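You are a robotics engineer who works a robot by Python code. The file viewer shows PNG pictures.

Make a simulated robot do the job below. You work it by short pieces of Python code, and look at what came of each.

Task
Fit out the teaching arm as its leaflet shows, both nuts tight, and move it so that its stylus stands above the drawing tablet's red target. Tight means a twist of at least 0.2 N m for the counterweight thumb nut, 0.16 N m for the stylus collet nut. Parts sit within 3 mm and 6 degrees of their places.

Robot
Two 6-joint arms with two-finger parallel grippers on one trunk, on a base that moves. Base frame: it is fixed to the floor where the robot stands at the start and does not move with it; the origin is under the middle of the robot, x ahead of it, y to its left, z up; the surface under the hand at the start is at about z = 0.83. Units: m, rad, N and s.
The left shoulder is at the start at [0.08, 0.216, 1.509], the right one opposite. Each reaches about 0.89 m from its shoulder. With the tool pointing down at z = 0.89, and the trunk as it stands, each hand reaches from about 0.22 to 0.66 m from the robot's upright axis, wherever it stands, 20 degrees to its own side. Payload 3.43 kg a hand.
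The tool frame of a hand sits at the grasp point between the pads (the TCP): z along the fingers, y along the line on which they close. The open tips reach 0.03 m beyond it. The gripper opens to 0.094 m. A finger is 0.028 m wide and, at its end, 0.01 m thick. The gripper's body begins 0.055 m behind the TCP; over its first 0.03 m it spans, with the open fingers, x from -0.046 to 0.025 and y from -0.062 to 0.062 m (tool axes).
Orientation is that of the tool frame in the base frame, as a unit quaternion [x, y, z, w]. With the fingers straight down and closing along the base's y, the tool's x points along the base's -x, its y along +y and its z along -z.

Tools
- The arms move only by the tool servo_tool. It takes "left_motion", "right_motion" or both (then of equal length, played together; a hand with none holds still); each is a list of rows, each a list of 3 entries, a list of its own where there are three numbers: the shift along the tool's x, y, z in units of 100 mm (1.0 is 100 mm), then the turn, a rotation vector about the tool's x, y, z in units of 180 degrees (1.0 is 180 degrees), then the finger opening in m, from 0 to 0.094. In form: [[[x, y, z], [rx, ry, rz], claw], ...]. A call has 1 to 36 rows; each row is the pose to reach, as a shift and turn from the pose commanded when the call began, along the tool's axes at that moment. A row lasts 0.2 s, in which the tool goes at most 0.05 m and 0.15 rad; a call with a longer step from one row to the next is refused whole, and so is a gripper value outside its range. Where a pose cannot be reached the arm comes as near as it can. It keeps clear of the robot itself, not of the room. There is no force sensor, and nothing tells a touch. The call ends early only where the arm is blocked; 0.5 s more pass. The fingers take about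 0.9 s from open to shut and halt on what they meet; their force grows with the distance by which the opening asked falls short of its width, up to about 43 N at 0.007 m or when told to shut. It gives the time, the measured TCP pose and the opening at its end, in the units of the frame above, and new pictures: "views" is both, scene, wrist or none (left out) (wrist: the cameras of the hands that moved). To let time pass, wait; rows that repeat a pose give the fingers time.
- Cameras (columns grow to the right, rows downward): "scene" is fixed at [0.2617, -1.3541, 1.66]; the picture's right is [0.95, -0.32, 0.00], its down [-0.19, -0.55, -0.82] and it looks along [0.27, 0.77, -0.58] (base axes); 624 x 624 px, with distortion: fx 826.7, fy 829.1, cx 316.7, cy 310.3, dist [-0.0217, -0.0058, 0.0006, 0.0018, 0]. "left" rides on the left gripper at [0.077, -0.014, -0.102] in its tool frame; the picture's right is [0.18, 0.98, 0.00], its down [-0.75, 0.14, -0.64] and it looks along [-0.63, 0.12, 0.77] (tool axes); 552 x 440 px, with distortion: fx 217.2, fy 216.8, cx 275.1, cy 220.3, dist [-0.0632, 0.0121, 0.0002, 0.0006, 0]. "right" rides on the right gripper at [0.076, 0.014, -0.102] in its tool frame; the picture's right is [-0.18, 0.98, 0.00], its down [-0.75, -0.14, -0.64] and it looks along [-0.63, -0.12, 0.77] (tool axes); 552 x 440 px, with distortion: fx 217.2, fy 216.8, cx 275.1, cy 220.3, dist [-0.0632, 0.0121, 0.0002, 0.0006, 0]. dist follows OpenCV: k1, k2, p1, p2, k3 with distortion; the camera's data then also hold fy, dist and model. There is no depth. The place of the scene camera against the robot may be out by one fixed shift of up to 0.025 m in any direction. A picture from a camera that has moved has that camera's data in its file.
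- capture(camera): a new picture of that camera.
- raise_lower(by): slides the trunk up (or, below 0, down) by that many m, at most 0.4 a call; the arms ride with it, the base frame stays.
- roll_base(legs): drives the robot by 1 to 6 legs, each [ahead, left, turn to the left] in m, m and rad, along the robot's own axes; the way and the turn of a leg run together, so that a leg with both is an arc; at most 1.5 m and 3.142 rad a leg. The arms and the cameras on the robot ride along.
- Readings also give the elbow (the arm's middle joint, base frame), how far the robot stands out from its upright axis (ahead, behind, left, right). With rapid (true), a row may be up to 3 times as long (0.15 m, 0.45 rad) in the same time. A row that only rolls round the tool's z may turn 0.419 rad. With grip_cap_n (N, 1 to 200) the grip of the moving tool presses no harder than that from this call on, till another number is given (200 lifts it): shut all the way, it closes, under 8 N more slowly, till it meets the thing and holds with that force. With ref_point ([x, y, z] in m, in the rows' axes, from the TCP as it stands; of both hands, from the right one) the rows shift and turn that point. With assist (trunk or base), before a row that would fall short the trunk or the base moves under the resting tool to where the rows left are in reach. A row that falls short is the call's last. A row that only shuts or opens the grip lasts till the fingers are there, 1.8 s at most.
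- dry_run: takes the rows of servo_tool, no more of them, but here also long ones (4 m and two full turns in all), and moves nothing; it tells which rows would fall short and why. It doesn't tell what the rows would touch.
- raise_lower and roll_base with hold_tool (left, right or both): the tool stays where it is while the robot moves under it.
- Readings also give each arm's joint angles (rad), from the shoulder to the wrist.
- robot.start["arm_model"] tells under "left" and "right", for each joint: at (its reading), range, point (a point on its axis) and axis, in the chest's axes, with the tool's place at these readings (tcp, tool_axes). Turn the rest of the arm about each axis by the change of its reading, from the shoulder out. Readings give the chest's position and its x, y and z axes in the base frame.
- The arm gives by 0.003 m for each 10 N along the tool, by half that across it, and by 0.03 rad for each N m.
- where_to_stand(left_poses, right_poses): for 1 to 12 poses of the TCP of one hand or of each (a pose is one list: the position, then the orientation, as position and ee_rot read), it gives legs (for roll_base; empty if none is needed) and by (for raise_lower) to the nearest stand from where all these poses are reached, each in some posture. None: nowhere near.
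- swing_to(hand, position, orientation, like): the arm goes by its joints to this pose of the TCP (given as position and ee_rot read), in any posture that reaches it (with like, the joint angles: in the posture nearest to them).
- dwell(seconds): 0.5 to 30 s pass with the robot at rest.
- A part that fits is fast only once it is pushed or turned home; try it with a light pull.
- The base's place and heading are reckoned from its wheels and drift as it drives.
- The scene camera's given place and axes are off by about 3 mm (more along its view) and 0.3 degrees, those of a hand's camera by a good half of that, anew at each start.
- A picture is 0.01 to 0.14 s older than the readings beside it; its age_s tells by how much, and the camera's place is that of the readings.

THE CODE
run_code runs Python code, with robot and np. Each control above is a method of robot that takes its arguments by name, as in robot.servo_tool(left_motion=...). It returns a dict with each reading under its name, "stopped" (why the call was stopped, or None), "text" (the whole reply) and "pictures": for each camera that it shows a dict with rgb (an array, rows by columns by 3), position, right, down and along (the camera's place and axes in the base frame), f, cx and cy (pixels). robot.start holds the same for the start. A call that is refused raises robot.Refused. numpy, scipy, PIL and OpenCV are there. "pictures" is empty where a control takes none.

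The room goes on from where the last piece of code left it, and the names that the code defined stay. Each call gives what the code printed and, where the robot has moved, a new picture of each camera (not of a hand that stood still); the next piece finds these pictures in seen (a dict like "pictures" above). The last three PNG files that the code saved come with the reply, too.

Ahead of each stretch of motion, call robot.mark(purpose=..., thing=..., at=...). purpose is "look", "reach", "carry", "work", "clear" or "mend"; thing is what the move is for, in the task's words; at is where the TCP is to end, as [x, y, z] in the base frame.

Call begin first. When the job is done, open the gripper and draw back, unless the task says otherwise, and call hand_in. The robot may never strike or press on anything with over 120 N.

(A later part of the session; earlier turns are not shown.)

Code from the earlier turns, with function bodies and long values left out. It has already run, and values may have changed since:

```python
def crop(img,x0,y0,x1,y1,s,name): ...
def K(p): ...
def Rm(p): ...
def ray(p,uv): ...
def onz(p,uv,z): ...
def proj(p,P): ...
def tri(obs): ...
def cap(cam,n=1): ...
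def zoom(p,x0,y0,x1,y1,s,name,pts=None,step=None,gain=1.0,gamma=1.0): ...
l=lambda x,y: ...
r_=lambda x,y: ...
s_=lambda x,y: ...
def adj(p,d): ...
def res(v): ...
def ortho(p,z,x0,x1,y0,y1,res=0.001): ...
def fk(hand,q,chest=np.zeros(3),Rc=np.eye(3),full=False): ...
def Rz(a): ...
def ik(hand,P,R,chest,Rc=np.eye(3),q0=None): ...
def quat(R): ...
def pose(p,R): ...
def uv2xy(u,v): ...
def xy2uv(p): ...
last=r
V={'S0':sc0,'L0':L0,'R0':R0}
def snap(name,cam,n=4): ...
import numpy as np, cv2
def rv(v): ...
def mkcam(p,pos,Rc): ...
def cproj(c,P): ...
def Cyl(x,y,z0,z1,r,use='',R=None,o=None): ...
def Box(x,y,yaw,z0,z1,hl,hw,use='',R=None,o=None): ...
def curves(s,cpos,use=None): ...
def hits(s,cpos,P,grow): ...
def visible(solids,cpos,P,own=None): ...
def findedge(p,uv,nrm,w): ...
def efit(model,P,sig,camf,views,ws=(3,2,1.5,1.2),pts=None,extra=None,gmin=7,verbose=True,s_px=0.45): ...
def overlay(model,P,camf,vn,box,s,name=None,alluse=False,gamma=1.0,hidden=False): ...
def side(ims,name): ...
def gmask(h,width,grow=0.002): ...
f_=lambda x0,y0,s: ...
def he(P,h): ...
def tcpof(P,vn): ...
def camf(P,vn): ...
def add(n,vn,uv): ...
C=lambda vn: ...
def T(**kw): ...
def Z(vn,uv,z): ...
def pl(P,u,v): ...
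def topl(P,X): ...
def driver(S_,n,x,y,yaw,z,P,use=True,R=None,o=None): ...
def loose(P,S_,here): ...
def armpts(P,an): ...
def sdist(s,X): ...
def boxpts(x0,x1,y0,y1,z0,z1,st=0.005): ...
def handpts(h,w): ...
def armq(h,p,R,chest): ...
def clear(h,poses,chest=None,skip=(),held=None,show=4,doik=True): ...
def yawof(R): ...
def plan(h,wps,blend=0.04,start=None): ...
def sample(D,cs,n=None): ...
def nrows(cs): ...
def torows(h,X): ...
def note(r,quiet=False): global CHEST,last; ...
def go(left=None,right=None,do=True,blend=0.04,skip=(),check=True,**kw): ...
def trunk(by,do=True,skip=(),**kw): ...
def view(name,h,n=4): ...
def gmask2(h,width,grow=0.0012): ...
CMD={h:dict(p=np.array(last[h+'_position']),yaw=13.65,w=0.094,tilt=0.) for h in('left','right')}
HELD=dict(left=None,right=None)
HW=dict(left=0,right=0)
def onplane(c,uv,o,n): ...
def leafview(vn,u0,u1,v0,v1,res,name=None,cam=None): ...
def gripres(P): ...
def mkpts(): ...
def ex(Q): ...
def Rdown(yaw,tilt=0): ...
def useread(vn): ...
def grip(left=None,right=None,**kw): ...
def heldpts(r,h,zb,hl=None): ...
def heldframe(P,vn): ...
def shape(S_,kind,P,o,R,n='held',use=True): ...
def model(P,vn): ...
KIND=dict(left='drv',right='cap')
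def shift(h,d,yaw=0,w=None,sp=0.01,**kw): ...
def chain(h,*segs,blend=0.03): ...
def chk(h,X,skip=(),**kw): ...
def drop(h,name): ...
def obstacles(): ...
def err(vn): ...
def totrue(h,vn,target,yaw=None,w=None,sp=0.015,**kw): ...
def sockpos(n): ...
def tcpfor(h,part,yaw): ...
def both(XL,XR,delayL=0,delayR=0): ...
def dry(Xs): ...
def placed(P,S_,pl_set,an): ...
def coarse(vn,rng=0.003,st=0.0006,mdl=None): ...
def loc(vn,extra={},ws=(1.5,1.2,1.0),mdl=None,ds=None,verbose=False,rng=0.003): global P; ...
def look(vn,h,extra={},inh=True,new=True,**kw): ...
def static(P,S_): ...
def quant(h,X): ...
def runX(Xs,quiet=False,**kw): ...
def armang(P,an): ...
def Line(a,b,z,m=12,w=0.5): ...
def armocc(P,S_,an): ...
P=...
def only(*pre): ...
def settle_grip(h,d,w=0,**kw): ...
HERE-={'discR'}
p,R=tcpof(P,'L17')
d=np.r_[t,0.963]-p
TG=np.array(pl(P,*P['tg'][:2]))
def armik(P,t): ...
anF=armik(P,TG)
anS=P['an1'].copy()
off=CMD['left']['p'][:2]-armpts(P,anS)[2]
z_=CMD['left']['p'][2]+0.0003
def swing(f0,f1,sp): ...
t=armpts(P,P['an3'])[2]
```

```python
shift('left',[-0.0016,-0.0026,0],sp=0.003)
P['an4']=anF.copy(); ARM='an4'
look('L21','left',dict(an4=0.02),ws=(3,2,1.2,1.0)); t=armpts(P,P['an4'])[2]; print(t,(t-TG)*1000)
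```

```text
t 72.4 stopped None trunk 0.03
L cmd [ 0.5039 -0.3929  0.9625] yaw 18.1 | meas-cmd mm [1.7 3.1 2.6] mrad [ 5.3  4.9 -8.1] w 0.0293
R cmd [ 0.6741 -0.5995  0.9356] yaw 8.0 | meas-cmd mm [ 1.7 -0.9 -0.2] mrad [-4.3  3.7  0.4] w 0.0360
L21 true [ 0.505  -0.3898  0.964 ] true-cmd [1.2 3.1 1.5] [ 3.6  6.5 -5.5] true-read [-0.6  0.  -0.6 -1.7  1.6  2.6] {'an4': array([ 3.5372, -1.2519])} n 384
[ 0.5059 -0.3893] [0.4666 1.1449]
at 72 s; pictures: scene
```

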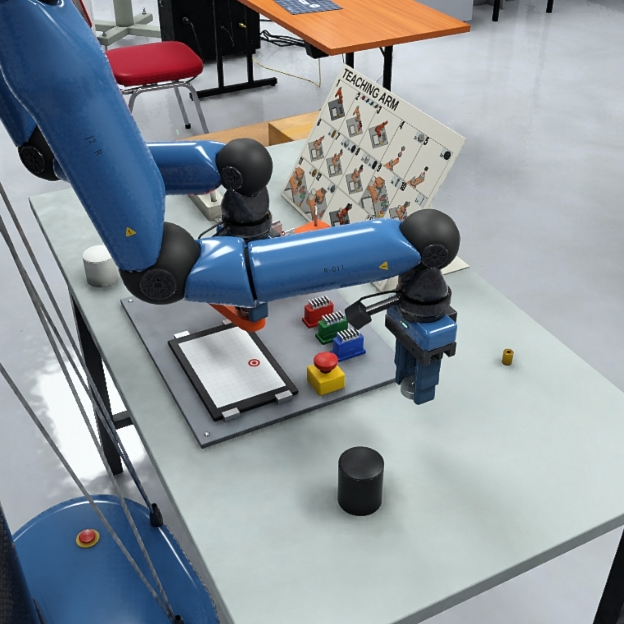

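```python
settle_grip('left',[-0.0005,-0.0012,0],w=0.046,grip_cap_n=200)
P['an5']=anF.copy(); ARM='an5'
look('L22','left',dict(an5=0.02),ws=(3,2,1.2,1.0)); s,e,t,d1,d2=armpts(P,P['an5']); print(t,(t-TG)*1000)
def studxy(): s,e,t,d1,d2=armpts(P,armang(P,ARM)); return s-P['ad'][6]*d1
p0=CMD['left']['p']; pr=CMD['right']['p']
XL=chain('left',[([*p0[:2],0.99],18,0.046,0.02),([0.535,-0.25,0.995],15,0.05,0.045),([0.46,0.05,0.99],12,0.056,0.047),([P['discL'][0],P['discL'][1]-0.01,0.95],8,0.056,0.045),([*P['discL'],0.89],8,0.056,0.025)],blend=[0.012,0.06,0.08,0.03])
XR=chain('right',[([pr[0]+0.01,pr[1]+0.04,1.0],10,0,0.035),([0.71,-0.3,1.015],20,0,0.045),([*studxy(),1.008],23,0,0.03)],blend=[0.04,0.06])
Xs=both(XL,XR,delayR=6); dry(Xs)
```

```text
t 73.4 stopped None trunk 0.03
L cmd [ 0.5034 -0.3941  0.9625] yaw 18.1 | meas-cmd mm [ 0.2 -0.5  3.4] mrad [ 2.6 -3.6  2.1] w 0.0462
R cmd [ 0.6741 -0.5995  0.9356] yaw 8.0 | meas-cmd mm [ 1.8 -0.6  1.1] mrad [-4.1  1.7  0.4] w 0.0360
L22 true [ 0.5034 -0.3946  0.9647] true-cmd [-0.  -0.5  2.2] [ 0.4 -1.2  1.7] true-read [-0.2  0.  -0.7 -2.2  2.4 -0.4] {'an5': array([ 3.5441, -1.2595])} n 408
[ 0.5052 -0.3909] [-0.2129 -0.3759]
left clear(mm): [('finger', 'ring', np.float64(5.8), 0), ('finger', 'a2', np.float64(7.7), 0), ('finger', 'a7', np.float64(7.7), 0), ('finger', 'l2-1', np.float64(9.4), 0)]
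right clear(mm): [('held', 'stud', np.float64(29.0), 20), ('finger', 'stud', np.float64(31.7), 19), ('finger', 'clipS1', np.float64(56.9), 17), ('held', 'clipS1', np.float64(58.0), 18)]
rows 21 apart 0.267
every row is in reach
at 73 s; pictures: scene, left
```

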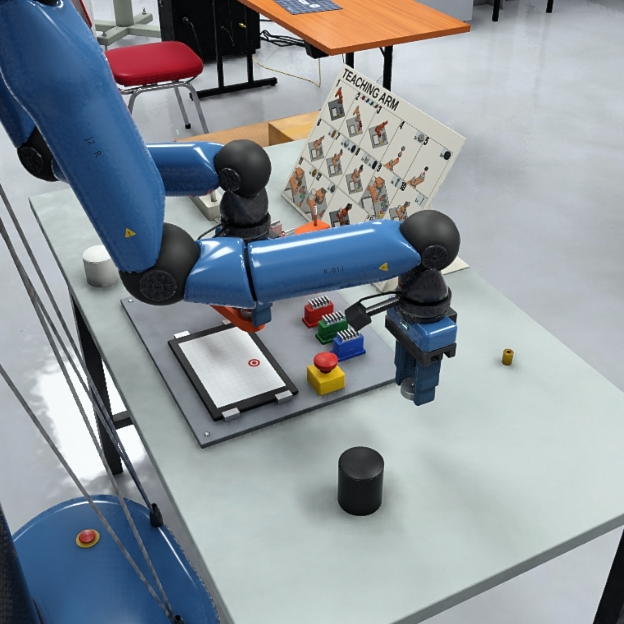

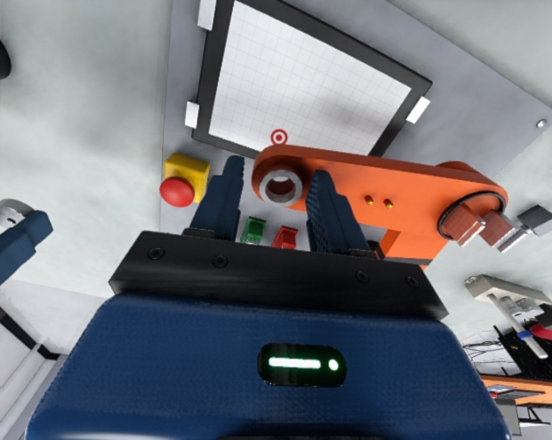

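```python
XR=chain('right',[([pr[0]+0.02,pr[1]+0.05,0.975],10,0,0.035),([0.715,-0.3,1.0],20,0,0.045),([*studxy(),1.008],23,0,0.03)],blend=[0.04,0.06])
Xs=both(XL,XR,delayR=6)
robot.mark(purpose='carry',thing='counterweight',at=[0.694,-0.138,0.94])
runX(Xs)
marm=only('bo','bi','shaft','stud','a3','l1','l2','ring','cpin')
o=look('R25','right',dict(an5=0.004)); print('err',(o[:2]-studxy())*1000)
look('L23','left',dict(discL=0.003))
overlay(model,P,camf,'R25',(130,0,430,250),5.5,'a.png');
```

```text
left clear(mm): [('finger', 'ring', np.float64(5.8), 0), ('finger', 'a2', np.float64(7.7), 0), ('finger', 'a7', np.float64(7.7), 0), ('finger', 'l2-1', np.float64(9.4), 0)]
right clear(mm): [('held', 'stud', np.float64(28.5), 19), ('finger', 'stud', np.float64(29.1), 18), ('finger', 'clipS1', np.float64(53.9), 17), ('held', 'clipS1', np.float64(56.8), 18)]
rows 21 apart 0.267
t 78.0 stopped None trunk 0.03
L cmd [0.4391 0.2385 0.89  ] yaw 8.0 | meas-cmd mm [0.6 0.3 2.4] mrad [1.9 2.1 6.6] w 0.0563
R cmd [ 0.694  -0.1375  1.008 ] yaw 23.0 | meas-cmd mm [-0.2  0.1 -0.1] mrad [ 0.4 -2.   3.2] w 0.0360
R25 true [ 0.6948 -0.137   1.0065] true-cmd [ 0.8  0.4 -1.5] [-0.5 -1.8  2.8] true-read [ 1.   0.4 -0.  -0.9  0.2 -0.4] {'an5': array([ 3.5429, -1.2595]), 'in_right': array([-0.0001,  0.0003,  0.0316,  0.    , -0.    ,  0.    ])} n 384
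  held part at [ 0.6949 -0.1368  0.9748] yaw 23.16
err [0.7981 0.7827]
L23 true [0.4393 0.2391 0.891 ] true-cmd [0.3 0.7 1. ] [2.5 3.  6.2] true-read [-0.4  0.3 -0.9  0.6  0.9 -0.3] {'discL': array([0.4388, 0.2381])} n 100
at 78 s; pictures: scene, right, left, a.png
```

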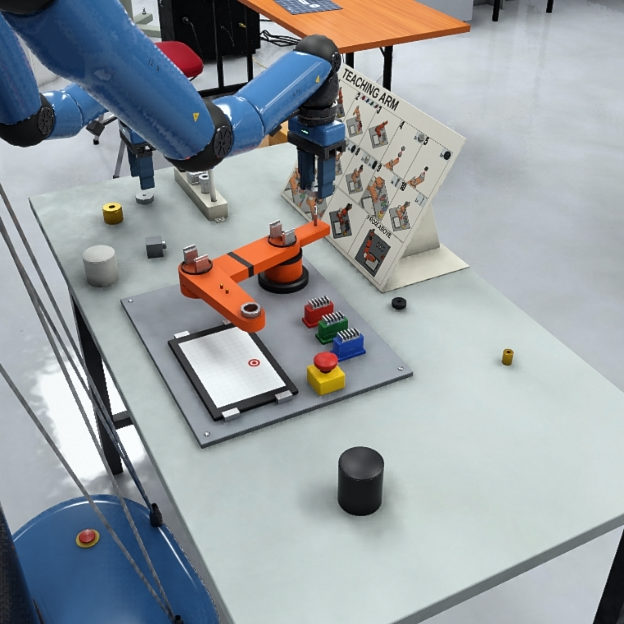

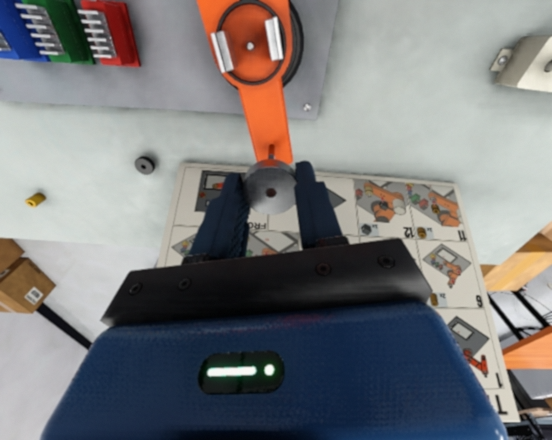

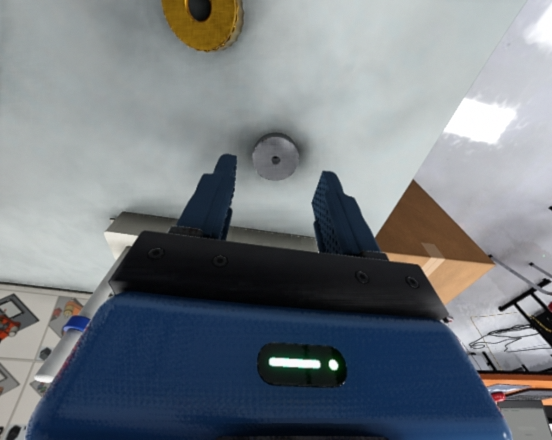

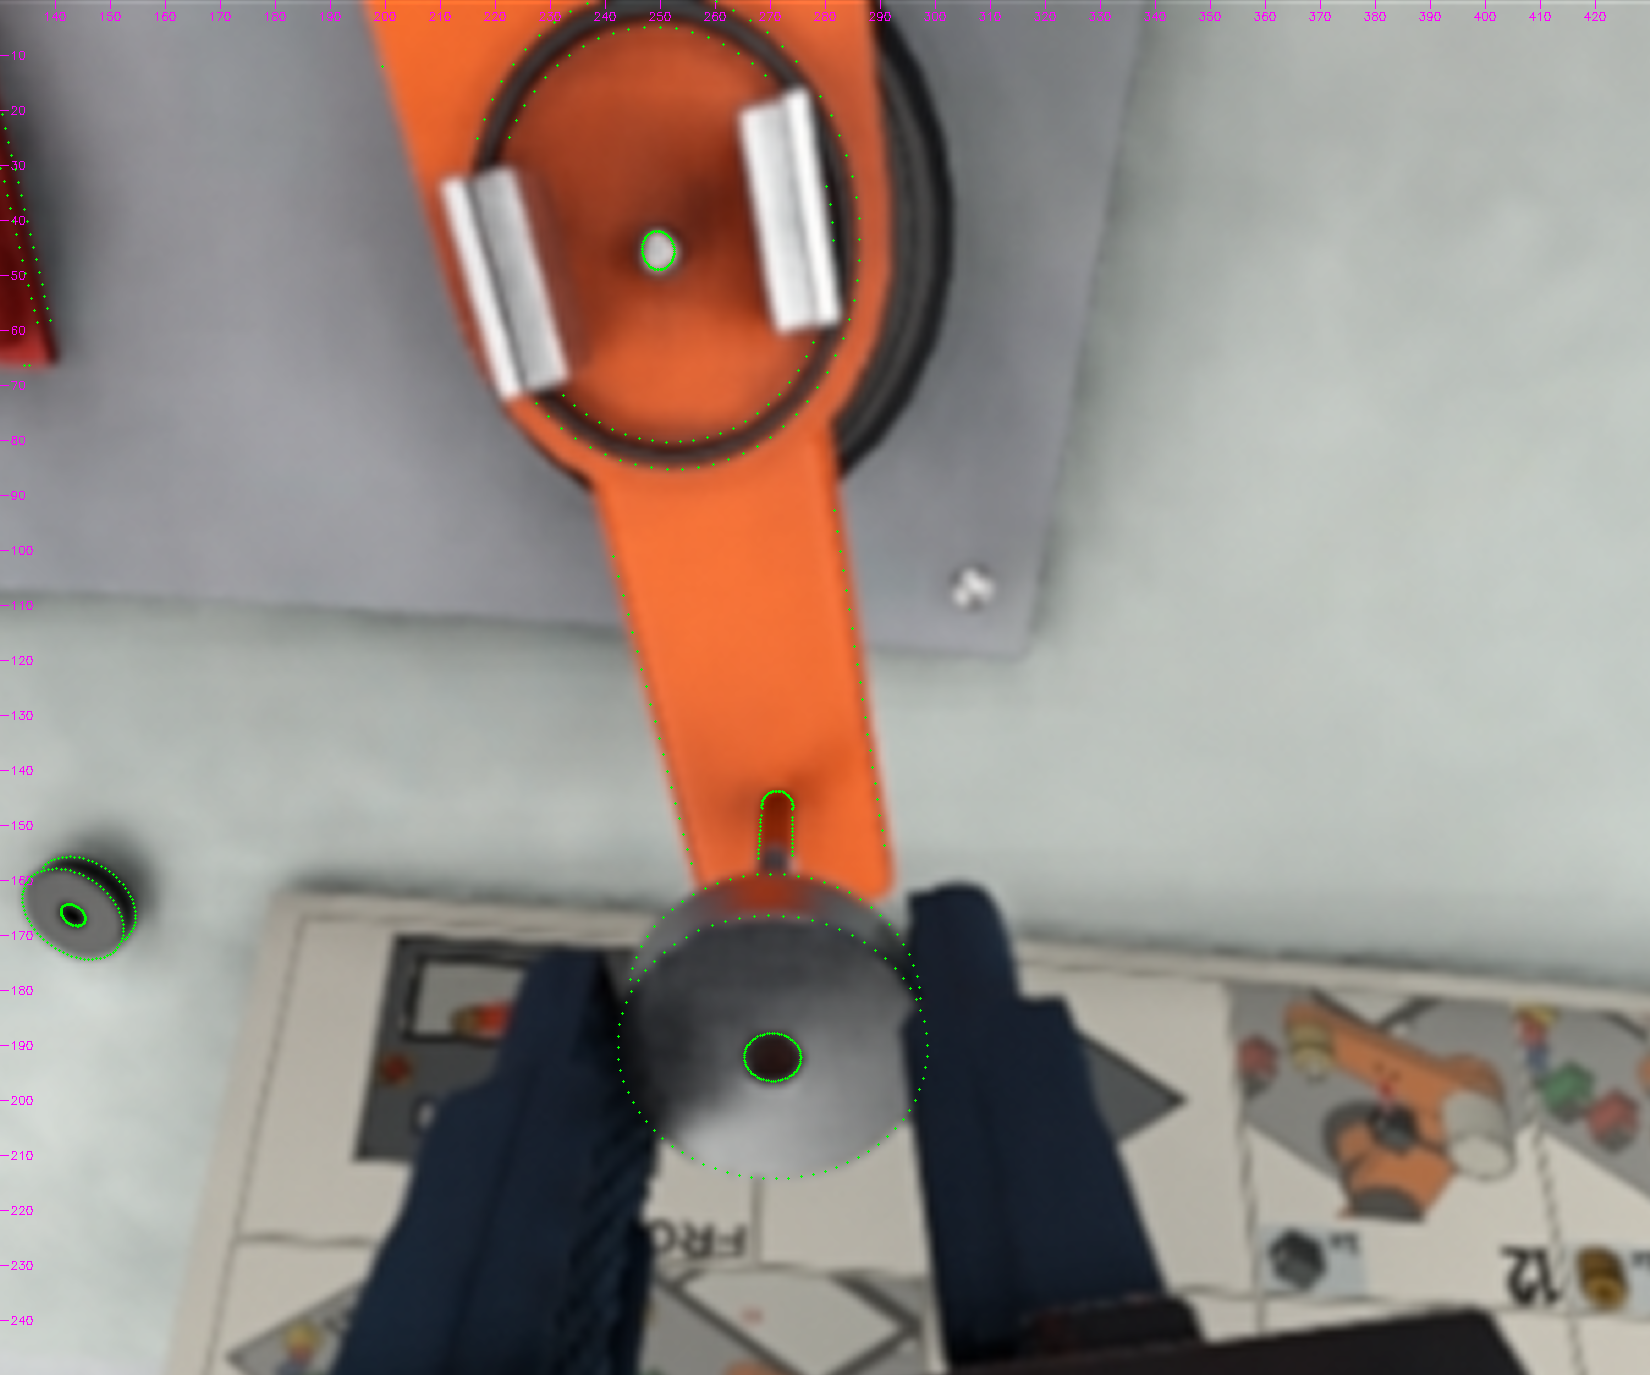

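```python
view('S6','scene',6); m=np.zeros((624,624),np.uint8); m[:200,:]=1; V['S6']['mask']=m>0
vs=['L0','L1','S2','S6','R25','L22','L16','L13','L15']
for vn in('L16',): V[vn]['arm']='an1'
sg=dict(arm=0.0007,an0=0.003,an1=0.003,an5=0.003,ad=0.0007,rg=0.0005,stz=0.0007,cpin=0.0004,shf=0.0005,**{'d:'+vn:[0.0004]*3+[0.001]*3 for vn in vs if vn[0]!='S'})
P['an1']=np.array([1.7112,-2.3381])
P=efit(model,P,sg,camf,vs,ws=(1.8,1.2,1.0))
o,_=heldframe(P,'R25'); print('err',(o[:2]-studxy())*1000, 'holder',(armpts(P,P['an5'])[2]-TG)*1000)
```

```text
{'L0': (783, 0.15), 'L1': (588, 0.13), 'S2': (1403, 0.17), 'S6': (1139, 0.19), 'R25': (387, 0.25), 'L22': (407, 0.16), 'L16': (274, 0.12), 'L13': (355, 0.32), 'L15': (304, 0.27)}
  arm [ 0.6219 -0.1683  0.1802  0.1599  0.9087  0.931 ] +- [0.05 0.07 0.07 0.09 0.13 0.11]
  an0 [ 1.7098 -2.3392] +- [0.43 0.62]
  an1 [ 1.7107 -2.338 ] +- [0.85 0.76]
  an5 [ 3.5435 -1.2595] +- [0.61 0.66]
  ad [0.03   0.0297 0.0299 0.021  0.0171 0.0989 0.0782 0.9081] +- [0.29 0.36 0.22 0.2  0.12 0.2  0.12 0.16]
  rg [0.0258 0.0224 0.0147 0.0104 0.9405 0.0017] +- [0.03 0.04 0.03 0.04 0.09 0.11]
  stz [0.9475 0.0027] +- [0.26 0.06]
  cpin [0.0769 0.0929 0.0022] +- [0.16 0.15 0.08]
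  shf [0.0096 0.002 ] +- [0.15 0.08]
  d:L0 [-0.0003  0.     -0.0004  0.0012  0.0002 -0.0004] +- [0.11 0.11 0.09 0.35 0.45 0.15]
  d:L1 [-0.0002 -0.     -0.0003 -0.0016  0.0014  0.0003] +- [0.11 0.14 0.12 0.5  0.51 0.25]
  d:R25 [ 0.0011  0.0002 -0.0001 -0.0009  0.0003 -0.0005] +- [0.1  0.12 0.21 0.64 0.67 0.33]
  d:L22 [-0.0003 -0.0001 -0.0009 -0.0019  0.0014 -0.0002] +- [0.08 0.07 0.07 0.36 0.56 0.29]
  d:L16 [-0.0001  0.0012 -0.0008  0.0002  0.0003 -0.0009] +- [0.14 0.1  0.13 0.53 0.85 0.38]
  d:L13 [-0.0009  0.0009 -0.0011  0.005  -0.0047 -0.0005] +- [0.05 0.08 0.07 0.63 0.77 0.45]
  d:L15 [ 0.0002  0.0008 -0.0011  0.0024 -0.0042 -0.0008] +- [0.05 0.08 0.08 0.66 0.81 0.54]
err [1.0019 0.8384] holder [-0.2906 -0.5277]
at 78 s; pictures: none, as the robot has not moved
```

```python
tgt=np.r_[studxy(),0.9505]
pl_=np.r_[P['discL'],0.8505]-err('L23')
go(left=[(pl_,8,0.056,0.012)],right=[(CMD['right']['p']+(tgt-o),23,0,0.008)])
o=look('R26','right',dict(an5=0.001),inh=False); print('err',(o-tgt)*1000)
look('L24','left',dict(discL=0.001))
p,R=tcpof(P,'L24'); d=(np.r_[P['discL'],P['zt']]-p)@R; print('in tool',d)
side([overlay(model,P,camf,'R26',(200,60,340,230),5.5),overlay(model,P,camf,'L24',(210,110,350,240),5.5)],'a.png')
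```

```text
left clear(mm): [('finger', 'table', np.float64(2.1), 4), ('finger', 'discL', np.float64(8.8), 4), ('finger', 'discLh', np.float64(24.0), 4), ('finger', 'nut', np.float64(47.9), 4)]
right clear(mm): [('held', 'stud', np.float64(4.6), 4), ('finger', 'stud', np.float64(16.9), 4), ('held', 'a3', np.float64(44.0), 4), ('finger', 'a3', np.float64(45.6), 4)]
rows 5 hands apart 0.454
t 79.4 stopped None trunk 0.03
L cmd [0.4385 0.2374 0.8495] yaw 8.0 | meas-cmd mm [ 0.6 -0.4  4.1] mrad [1.9 2.1 6.6] w 0.0563
R cmd [ 0.693  -0.1383  0.9837] yaw 23.0 | meas-cmd mm [ 1.  -0.5  0.4] mrad [ 0.4 -2.   3.2] w 0.0360
R26 true [ 0.6941 -0.1395  0.9829] true-cmd [ 1.  -1.2 -0.9] [-0.8 -1.1  2.7] true-read [ 0.1 -0.7  0.2 -1.2  0.9 -0.4] {'an5': array([ 3.5437, -1.2595])} n 353
  held part at [ 0.6941 -0.1393  0.9513] yaw 23.16
err [ 0.1463 -1.5324  0.7539]
L24 true [0.4388 0.2377 0.8508] true-cmd [0.3 0.3 1.3] [1.9 3.7 6.2] true-read [-0.3  0.7 -2.3  0.1  1.5 -0.3] {'discL': array([0.4384, 0.2375])} n 88
in tool [ 0.0003 -0.0003  0.0334]
at 79 s; pictures: scene, right, left, a.png
```

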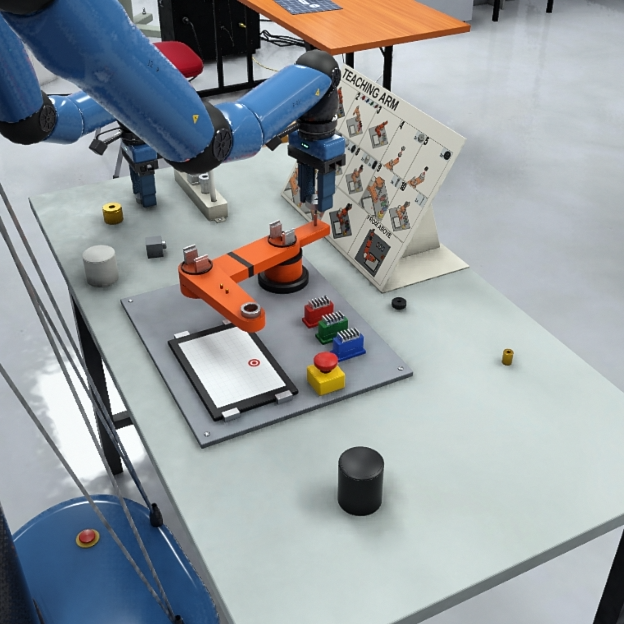

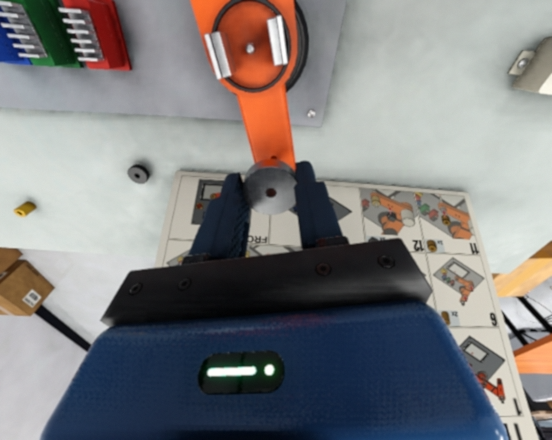

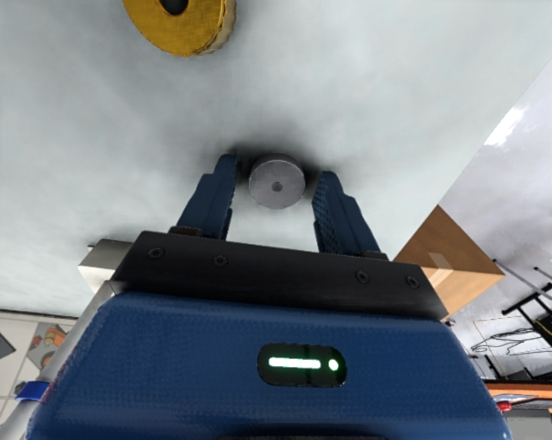

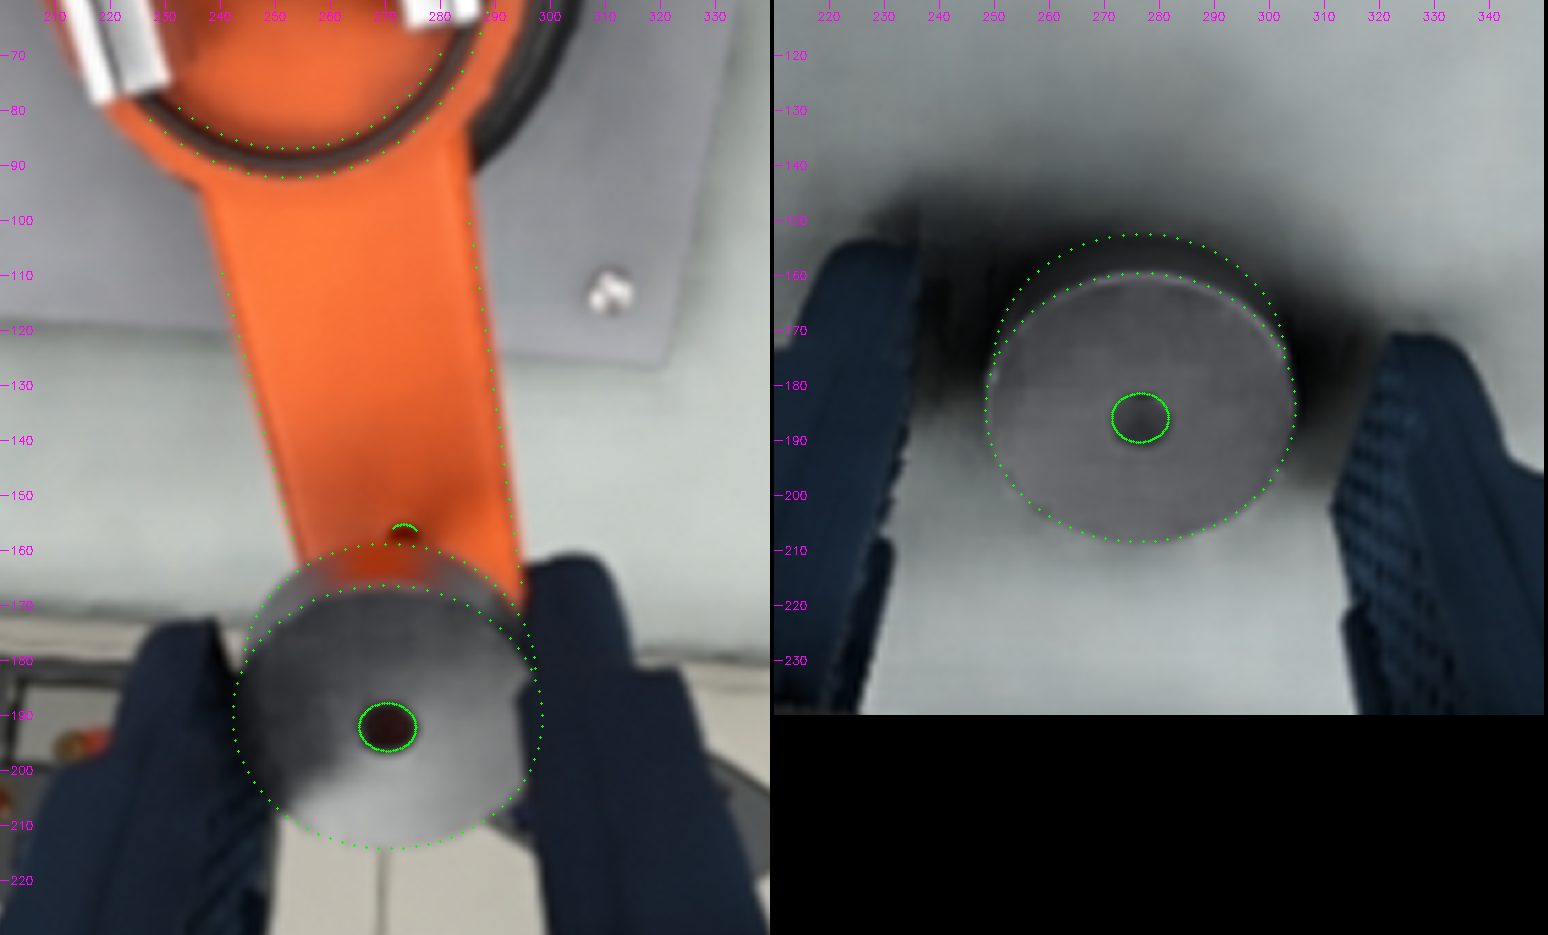

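```python
def row(h,d=(0,0,0),w=None,yaw=0):
    c=CMD[h]; return np.r_[c['p']+d,c['yaw']+yaw,c['w'] if w is None else w,c['tilt']]
dl=[-0.0003,-0.0002,-0.0015]; dr=np.array([-0.00015,0.0012,-0.0015])
runX({'left':np.array([row('left',dl),row('left',dl),row('left',dl,0)]),'right':np.array([row('right',dr/2),row('right',dr),row('right',dr)])})
o=look('R27','right',dict(an5=0.001),inh=False); print('err',(o-tgt)*1000)
look('L25','left',dict(discL=0.002))
p,R=tcpof(P,'L25'); d=(np.r_[P['discL'],P['zt']]-p)@R; print('in tool',d)
HERE-={'discL'}; KIND['left']='disc'; P['in_left']=np.r_[d,0,0,0]; HELD['left']=heldpts(0.0186,0.011,d[2]); HW['left']=0.037
```

```text
t 81.1 stopped None trunk 0.03
L cmd [0.4382 0.2372 0.848 ] yaw 8.0 | meas-cmd mm [ 0.3 -0.6  2.5] mrad [-1.9 -2.1  4.6] w 0.0370
R cmd [ 0.6929 -0.1371  0.9822] yaw 23.0 | meas-cmd mm [-0.4 -1.   0.6] mrad [0.  0.  3.2] w 0.0360
R27 true [ 0.693  -0.1379  0.9819] true-cmd [ 0.1 -0.8 -0.3] [-1.5 -0.7  2.7] true-read [ 0.5  0.2  0.5 -1.5 -0.7 -0.5] {'an5': array([ 3.5438, -1.2595])} n 351
  held part at [ 0.693  -0.1376  0.9503] yaw 23.15
err [-0.9619  0.073  -0.2093]
L25 true [0.4381 0.2371 0.8483] true-cmd [-0.1 -0.2  0.3] [-1.8 -0.5  4.3] true-read [-0.4  0.5 -1.7  0.1  1.7 -0.3] {'discL': array([0.4387, 0.2368])} n 72
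in tool [-0.0005 -0.0003  0.0309]
at 81 s; pictures: scene, left
```

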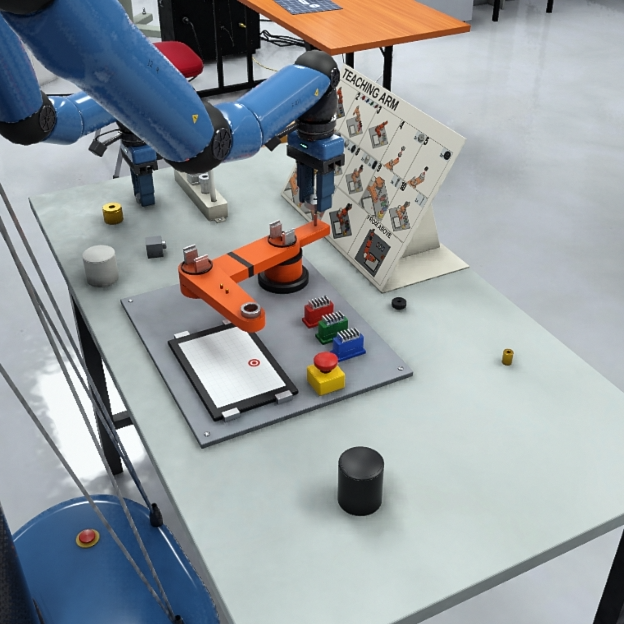

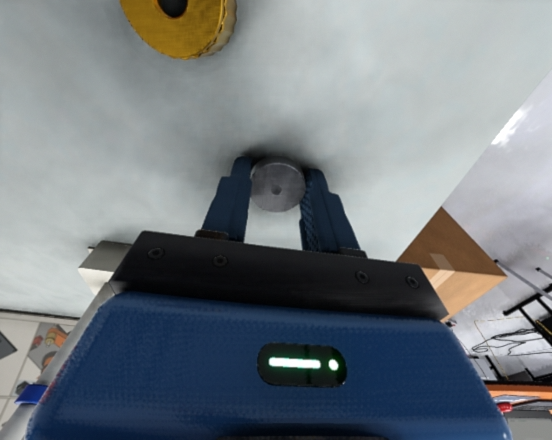

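```python
d=np.array([0.0008,-0.0001,0])
runX({'right':np.array([row('right',d*0.6+[0,0,-0.0004]),row('right',d+[0,0,-0.001]),row('right',d+[0,0,-0.003]),row('right',d+[0,0,-0.0055]),row('right',d+[0,0,-0.008])])})
o=look('R28','right',dict(an5=0.001),inh=False); print('err',(o-tgt)*1000)
```

```text
t 82.3 stopped None trunk 0.03
L cmd [0.4382 0.2372 0.848 ] yaw 8.0 | meas-cmd mm [-1.5 -1.3  4.1] mrad [-1.7 -4.1  4.6] w 0.0370
R cmd [ 0.6937 -0.1372  0.9742] yaw 23.0 | meas-cmd mm [ 2.  -1.   7.2] mrad [ 3.2 -5.5  3.2] w 0.0360
R28 true [ 0.6948 -0.1379  0.9798] true-cmd [ 1.1 -0.7  5.6] [ 2.  -4.9  2.7] true-read [-0.9  0.3 -0.2 -1.1  0.6 -0.4] {'an5': array([ 3.544 , -1.2595])} n 339
  held part at [ 0.6949 -0.1376  0.9482] yaw 23.16
err [ 0.9949  0.1597 -2.3153]
at 82 s; pictures: scene
```

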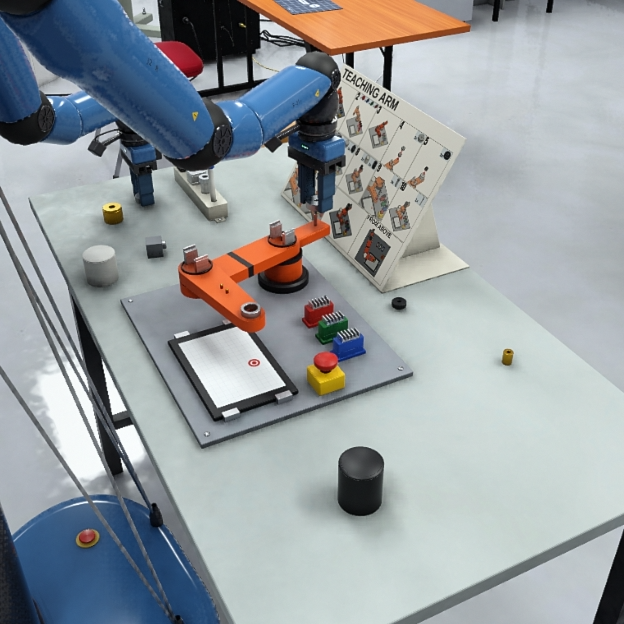

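```python
robot.mark(purpose='mend',thing='counterweight',at=[0.694,-0.138,0.975])
runX({'right':np.array([row('right',[-0.0002,0,0.0045]),row('right',[-0.0006,-0.0001,0.0048]),row('right',[-0.001,-0.0002,0.0048])])})
o=look('R29','right',dict(an5=0.001),inh=False); print('err',(o-tgt)*1000)
```

```text
t 83.0 stopped None trunk 0.03
L cmd [0.4382 0.2372 0.848 ] yaw 8.0 | meas-cmd mm [-0.6 -0.4  2.8] mrad [-1.9 -2.1  4.6] w 0.0370
R cmd [ 0.6927 -0.1374  0.979 ] yaw 23.0 | meas-cmd mm [ 3.  -0.8  2.4] mrad [ 0.8 -3.9  1.2] w 0.0360
R29 true [ 0.6949 -0.1379  0.9797] true-cmd [ 2.2 -0.5  0.7] [ 0.7 -3.1  2.6] true-read [-0.8  0.3 -0.3 -0.1  0.8  1.3] {'an5': array([ 3.5442, -1.2595])} n 342
  held part at [ 0.695  -0.1376  0.9481] yaw 23.15
err [ 1.0558  0.1103 -2.4219]
at 83 s; pictures: scene
```

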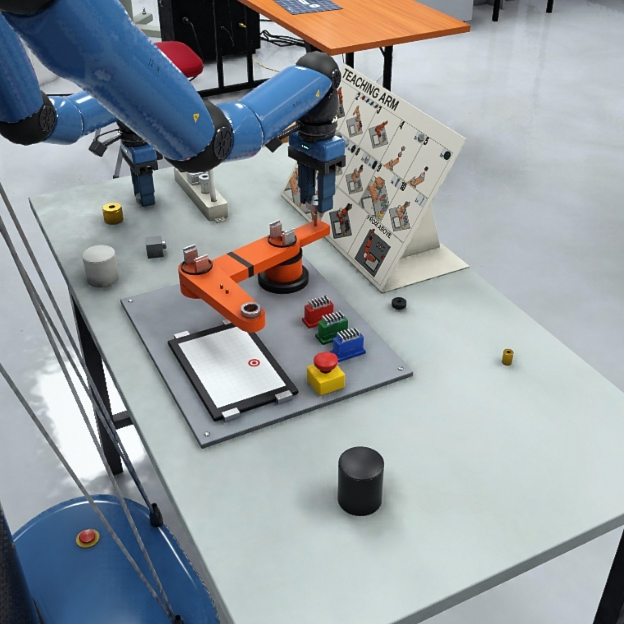

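```python
view('S7','scene',8); V['S7']['mask']=None
Q=efit(model,P,{'in_right':[0.001,0.001,0.001,0.03,0.03,1e-5]},camf,['R29'],ws=(1.5,1.0))
Q=efit(model,P,{'in_right':[0.001,0.001,0.001,0.03,0.03,1e-5]},camf,['R26'],ws=(1.5,1.0))
side([zoom(V['R27'],235,140,310,225,9,None,gamma=0.7),zoom(V['R29'],235,140,310,225,9,None,gamma=0.7)],'a.png')
side([overlay(model,P,camf,'S6',(295,180,340,245),16,gamma=0.8),zoom(V['S7'],295,180,340,245,16,None,gamma=0.8)],'b.png')
```

```text
{'R29': (340, 0.25)}
  in_right [ 0.0005  0.0003  0.0306  0.0114 -0.023  -0.    ] +- [ 0.3   0.17  0.44 14.49  9.75  0.01]
{'R26': (351, 0.26)}
  in_right [ 0.0005  0.0004  0.0306  0.0029 -0.016  -0.    ] +- [ 0.3   0.17  0.45 14.46  9.84  0.01]
at 83 s; pictures: a.png, b.png
```

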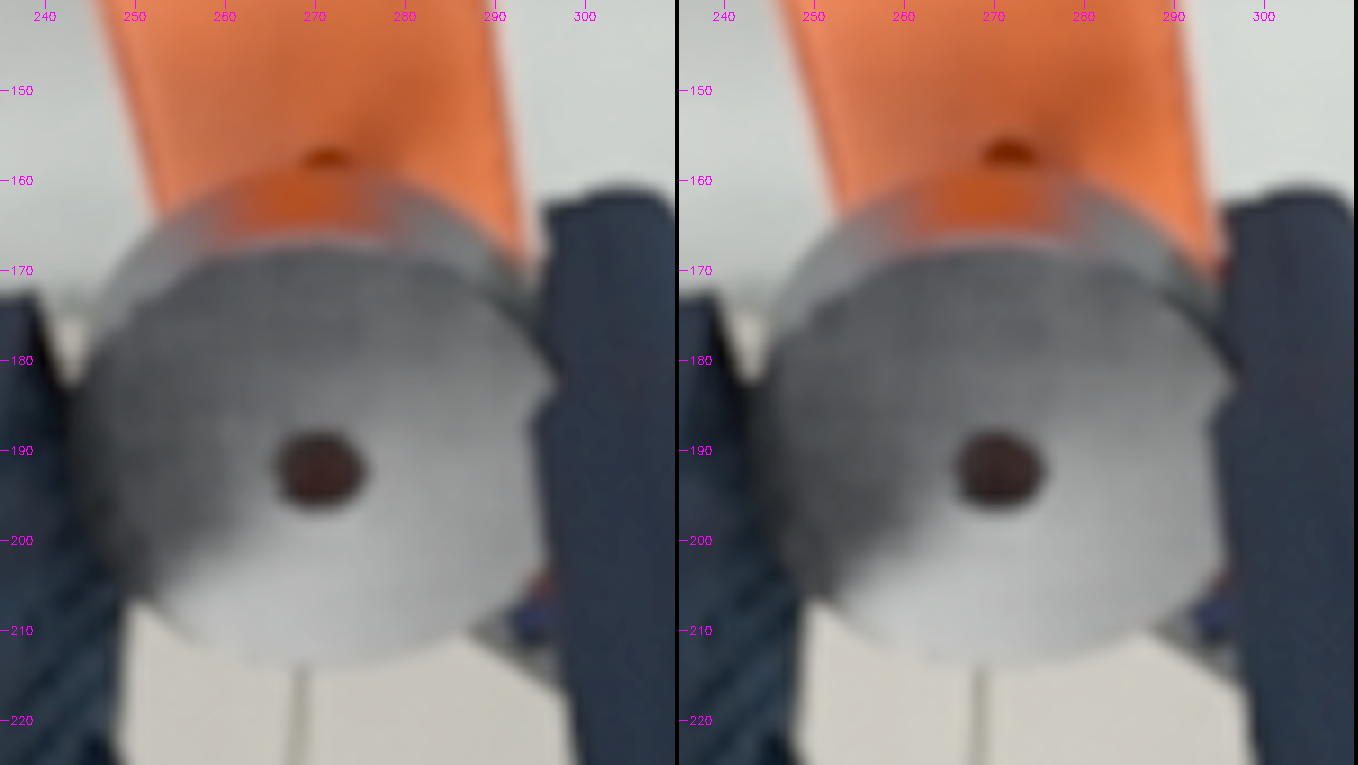

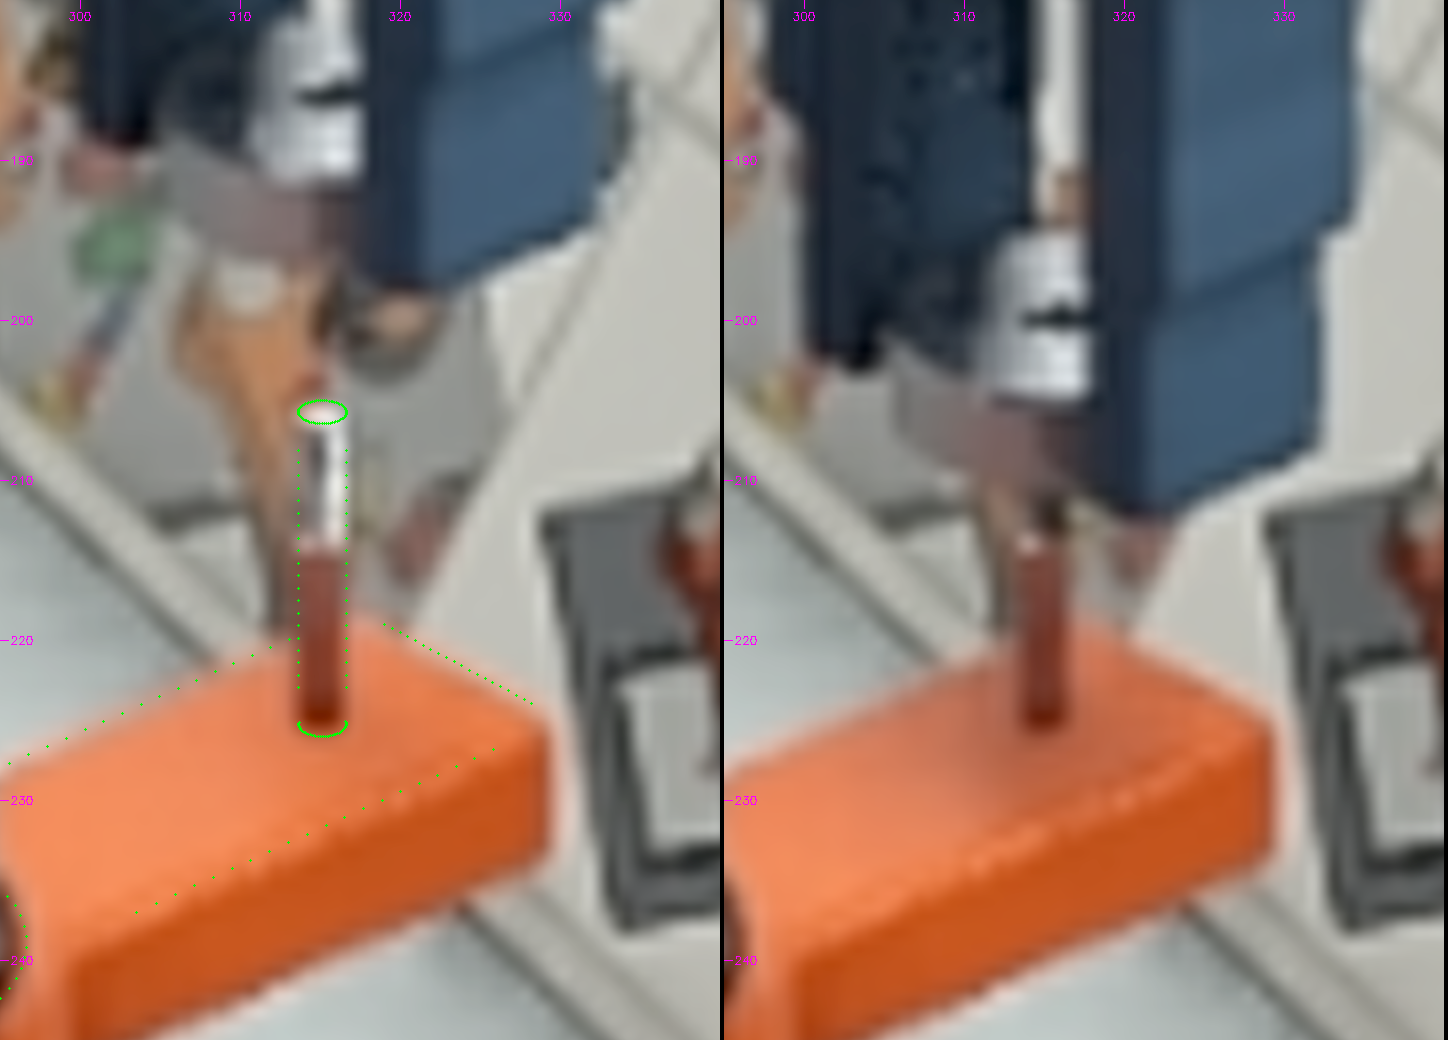

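```python
def to(h,p,w=None,yaw=None):
    c=CMD[h]; return np.r_[p,c['yaw'] if yaw is None else yaw,c['w'] if w is None else w,c['tilt']]
xy=[0.6929,-0.1375]
runX({'right':np.array([to('right',[*xy,z]) for z in(0.9825,0.9855,0.984,0.982)])})
o=look('R30','right',dict(an5=0.001),inh=False); print('err',(o-tgt)*1000)
```

```text
t 84.1 stopped None trunk 0.03
L cmd [0.4382 0.2372 0.848 ] yaw 8.0 | meas-cmd mm [-0.6 -0.3  2.6] mrad [-1.9 -2.1  4.6] w 0.0370
R cmd [ 0.6929 -0.1375  0.982 ] yaw 23.0 | meas-cmd mm [ 0.1  0.1 -0.3] mrad [0.  0.  1.2] w 0.0360
R30 true [ 0.6932 -0.1383  0.9804] true-cmd [ 0.3 -0.8 -1.6] [-1.6 -0.7  2.7] true-read [ 0.2 -0.9  0.1 -1.6 -0.7  1.5] {'an5': array([ 3.5443, -1.2595])} n 346
  held part at [ 0.6932 -0.138   0.9488] yaw 23.15
err [-0.701  -0.3175 -1.6935]
at 84 s; pictures: scene
```

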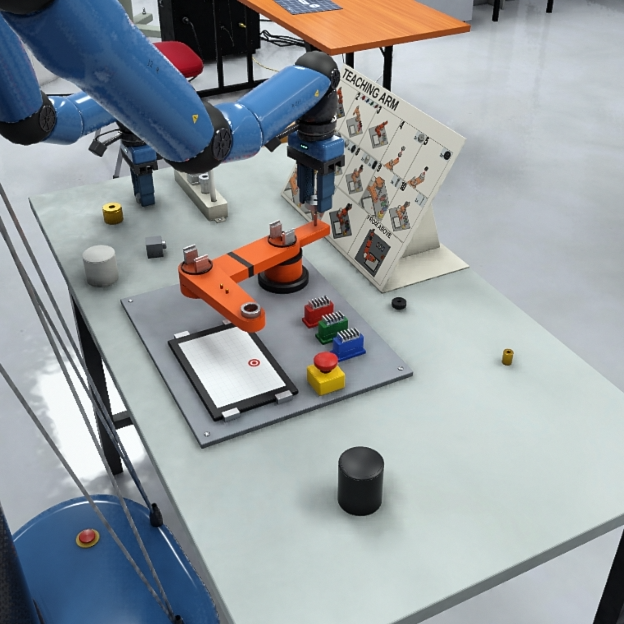

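```python
xy=[0.6934,-0.1372]
runX({'right':np.array([to('right',[*xy,z]) for z in(0.982,0.9808,0.9792)])})
o=look('R31','right',dict(an5=0.001),inh=False); print('err',(o-tgt)*1000)
```

```text
t 84.9 stopped None trunk 0.03
L cmd [0.4382 0.2372 0.848 ] yaw 8.0 | meas-cmd mm [-0.9 -0.7  3. ] mrad [-1.9 -2.1  4.6] w 0.0370
R cmd [ 0.6934 -0.1372  0.9792] yaw 23.0 | meas-cmd mm [ 1.3 -1.1  1.9] mrad [ 3.2 -5.5  1.2] w 0.0360
R31 true [ 0.6947 -0.1385  0.9797] true-cmd [ 1.3 -1.3  0.5] [ 1.4 -4.3  2.4] true-read [ 0.  -0.2  0.  -1.7  1.1  1.2] {'an5': array([ 3.5445, -1.2595])} n 344
  held part at [ 0.6949 -0.1382  0.9481] yaw 23.14
err [ 0.9396 -0.4524 -2.3976]
at 85 s; pictures: scene
```

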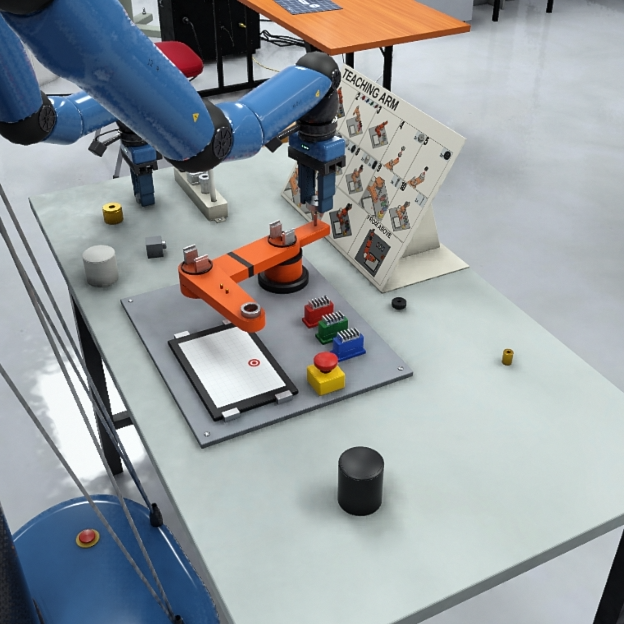

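```python
u=np.array([-0.70,0.71,0])
runX({'right':np.array([row('right',u*k+[0,0,0.0005]) for k in(0.0005,0.001,0.0015,0.002)])})
o=look('R32','right',dict(an5=0.001),inh=False); print('err',(o-tgt)*1000)
side([zoom(V['R31'],235,140,310,225,9,None,gamma=0.7),zoom(V['R32'],235,140,310,225,9,None,gamma=0.7)],'a.png')
print(last['right_joint angles'])
```

```text
t 86.1 stopped None trunk 0.03
L cmd [0.4382 0.2372 0.848 ] yaw 8.0 | meas-cmd mm [-0.6 -0.7  3. ] mrad [-1.9 -2.1  4.6] w 0.0370
R cmd [ 0.692  -0.1358  0.9797] yaw 23.0 | meas-cmd mm [ 1.9 -2.2  0.5] mrad [-2.  -0.4  1.2] w 0.0360
R32 true [ 0.6931 -0.1373  0.9785] true-cmd [ 1.1 -1.5 -1.2] [-2.  -0.6  2.3] true-read [-0.8  0.7 -0.3 -0.  -0.2  1.1] {'an5': array([ 3.5446, -1.2595])} n 335
  held part at [ 0.6931 -0.1371  0.9468] yaw 23.13
err [-0.8426  0.6474 -3.6614]
[-0.471, 0.613, 0.0, 1.018, -0.002, -1.632, 0.307]
at 86 s; pictures: scene, a.png
```

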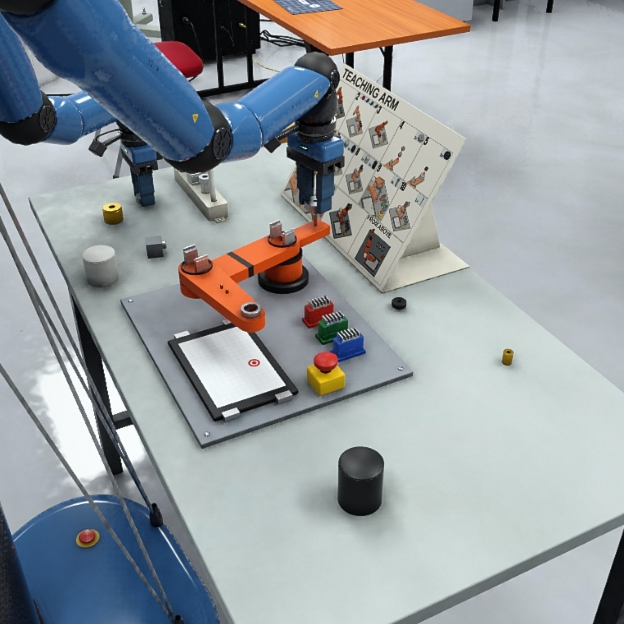

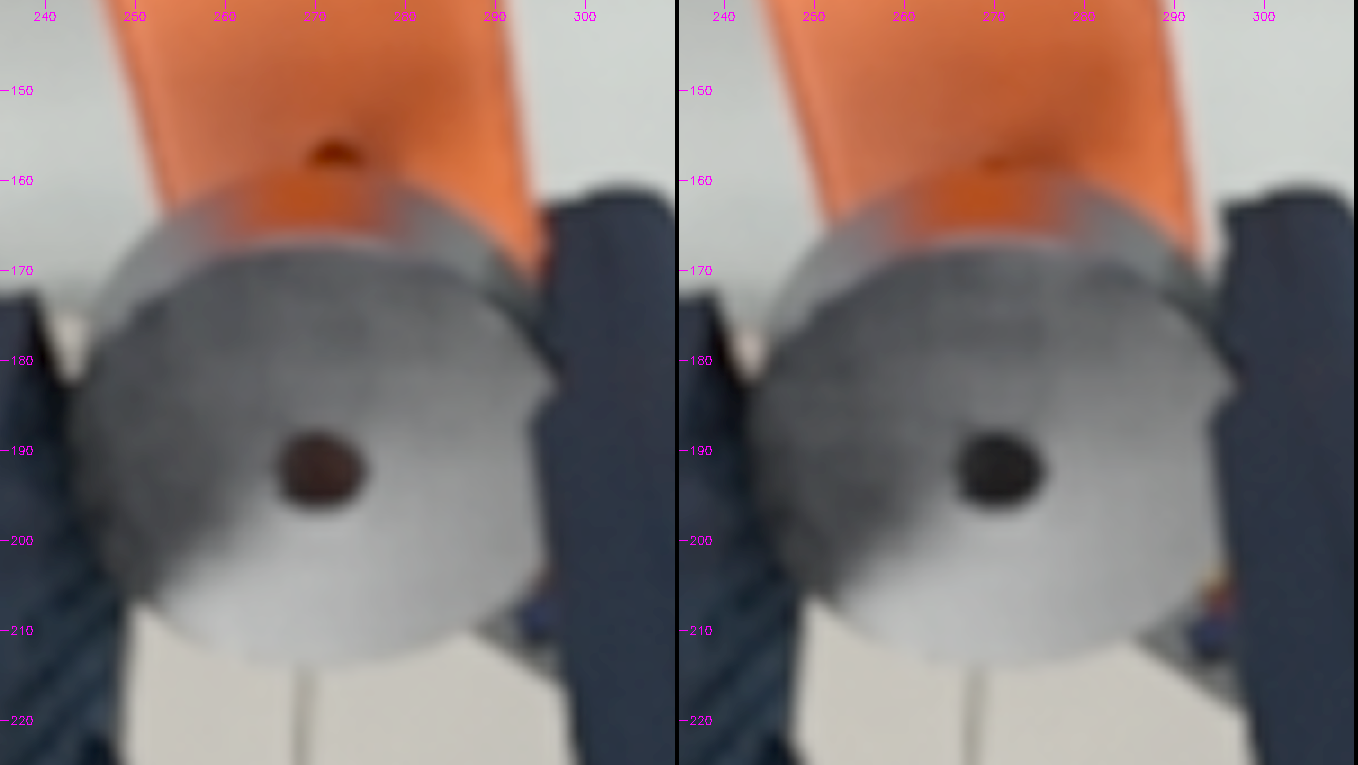

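```python
robot.mark(purpose='carry',thing='counterweight',at=[0.693,-0.137,0.94])
xy=[0.6928,-0.1366]
go(right=[([*xy,0.974],23,0,0.003),([*xy,0.9392],23,0,0.007)],check=False,blend=0.001)
o=look('R33','right',dict(an5=0.001),inh=False); print('err',(o-np.r_[studxy(),P['ad'][7]])*1000)
overlay(model,P,camf,'R33',(200,60,340,230),6,'a.png');
```

```text
t 88.3 stopped None trunk 0.03
L cmd [0.4382 0.2372 0.848 ] yaw 8.0 | meas-cmd mm [-1.1 -0.4  2.9] mrad [-1.9 -2.1  4.6] w 0.0370
R cmd [ 0.6928 -0.1366  0.9392] yaw 23.0 | meas-cmd mm [ 1.  -0.7  3.2] mrad [3.9 0.8 3.2] w 0.0346
R33 true [ 0.6943 -0.1375  0.9415] true-cmd [ 1.5 -0.9  2.3] [ 1.8 -1.5  3.7] true-read [ 0.5 -0.2  0.5 -2.1 -2.3  0.6] {'an5': array([ 3.5446, -1.2595])} n 211
  held part at [ 0.6944 -0.1371  0.9099] yaw 23.21
err [0.4455 0.5182 1.7439]
at 88 s; pictures: scene, right, a.png
```

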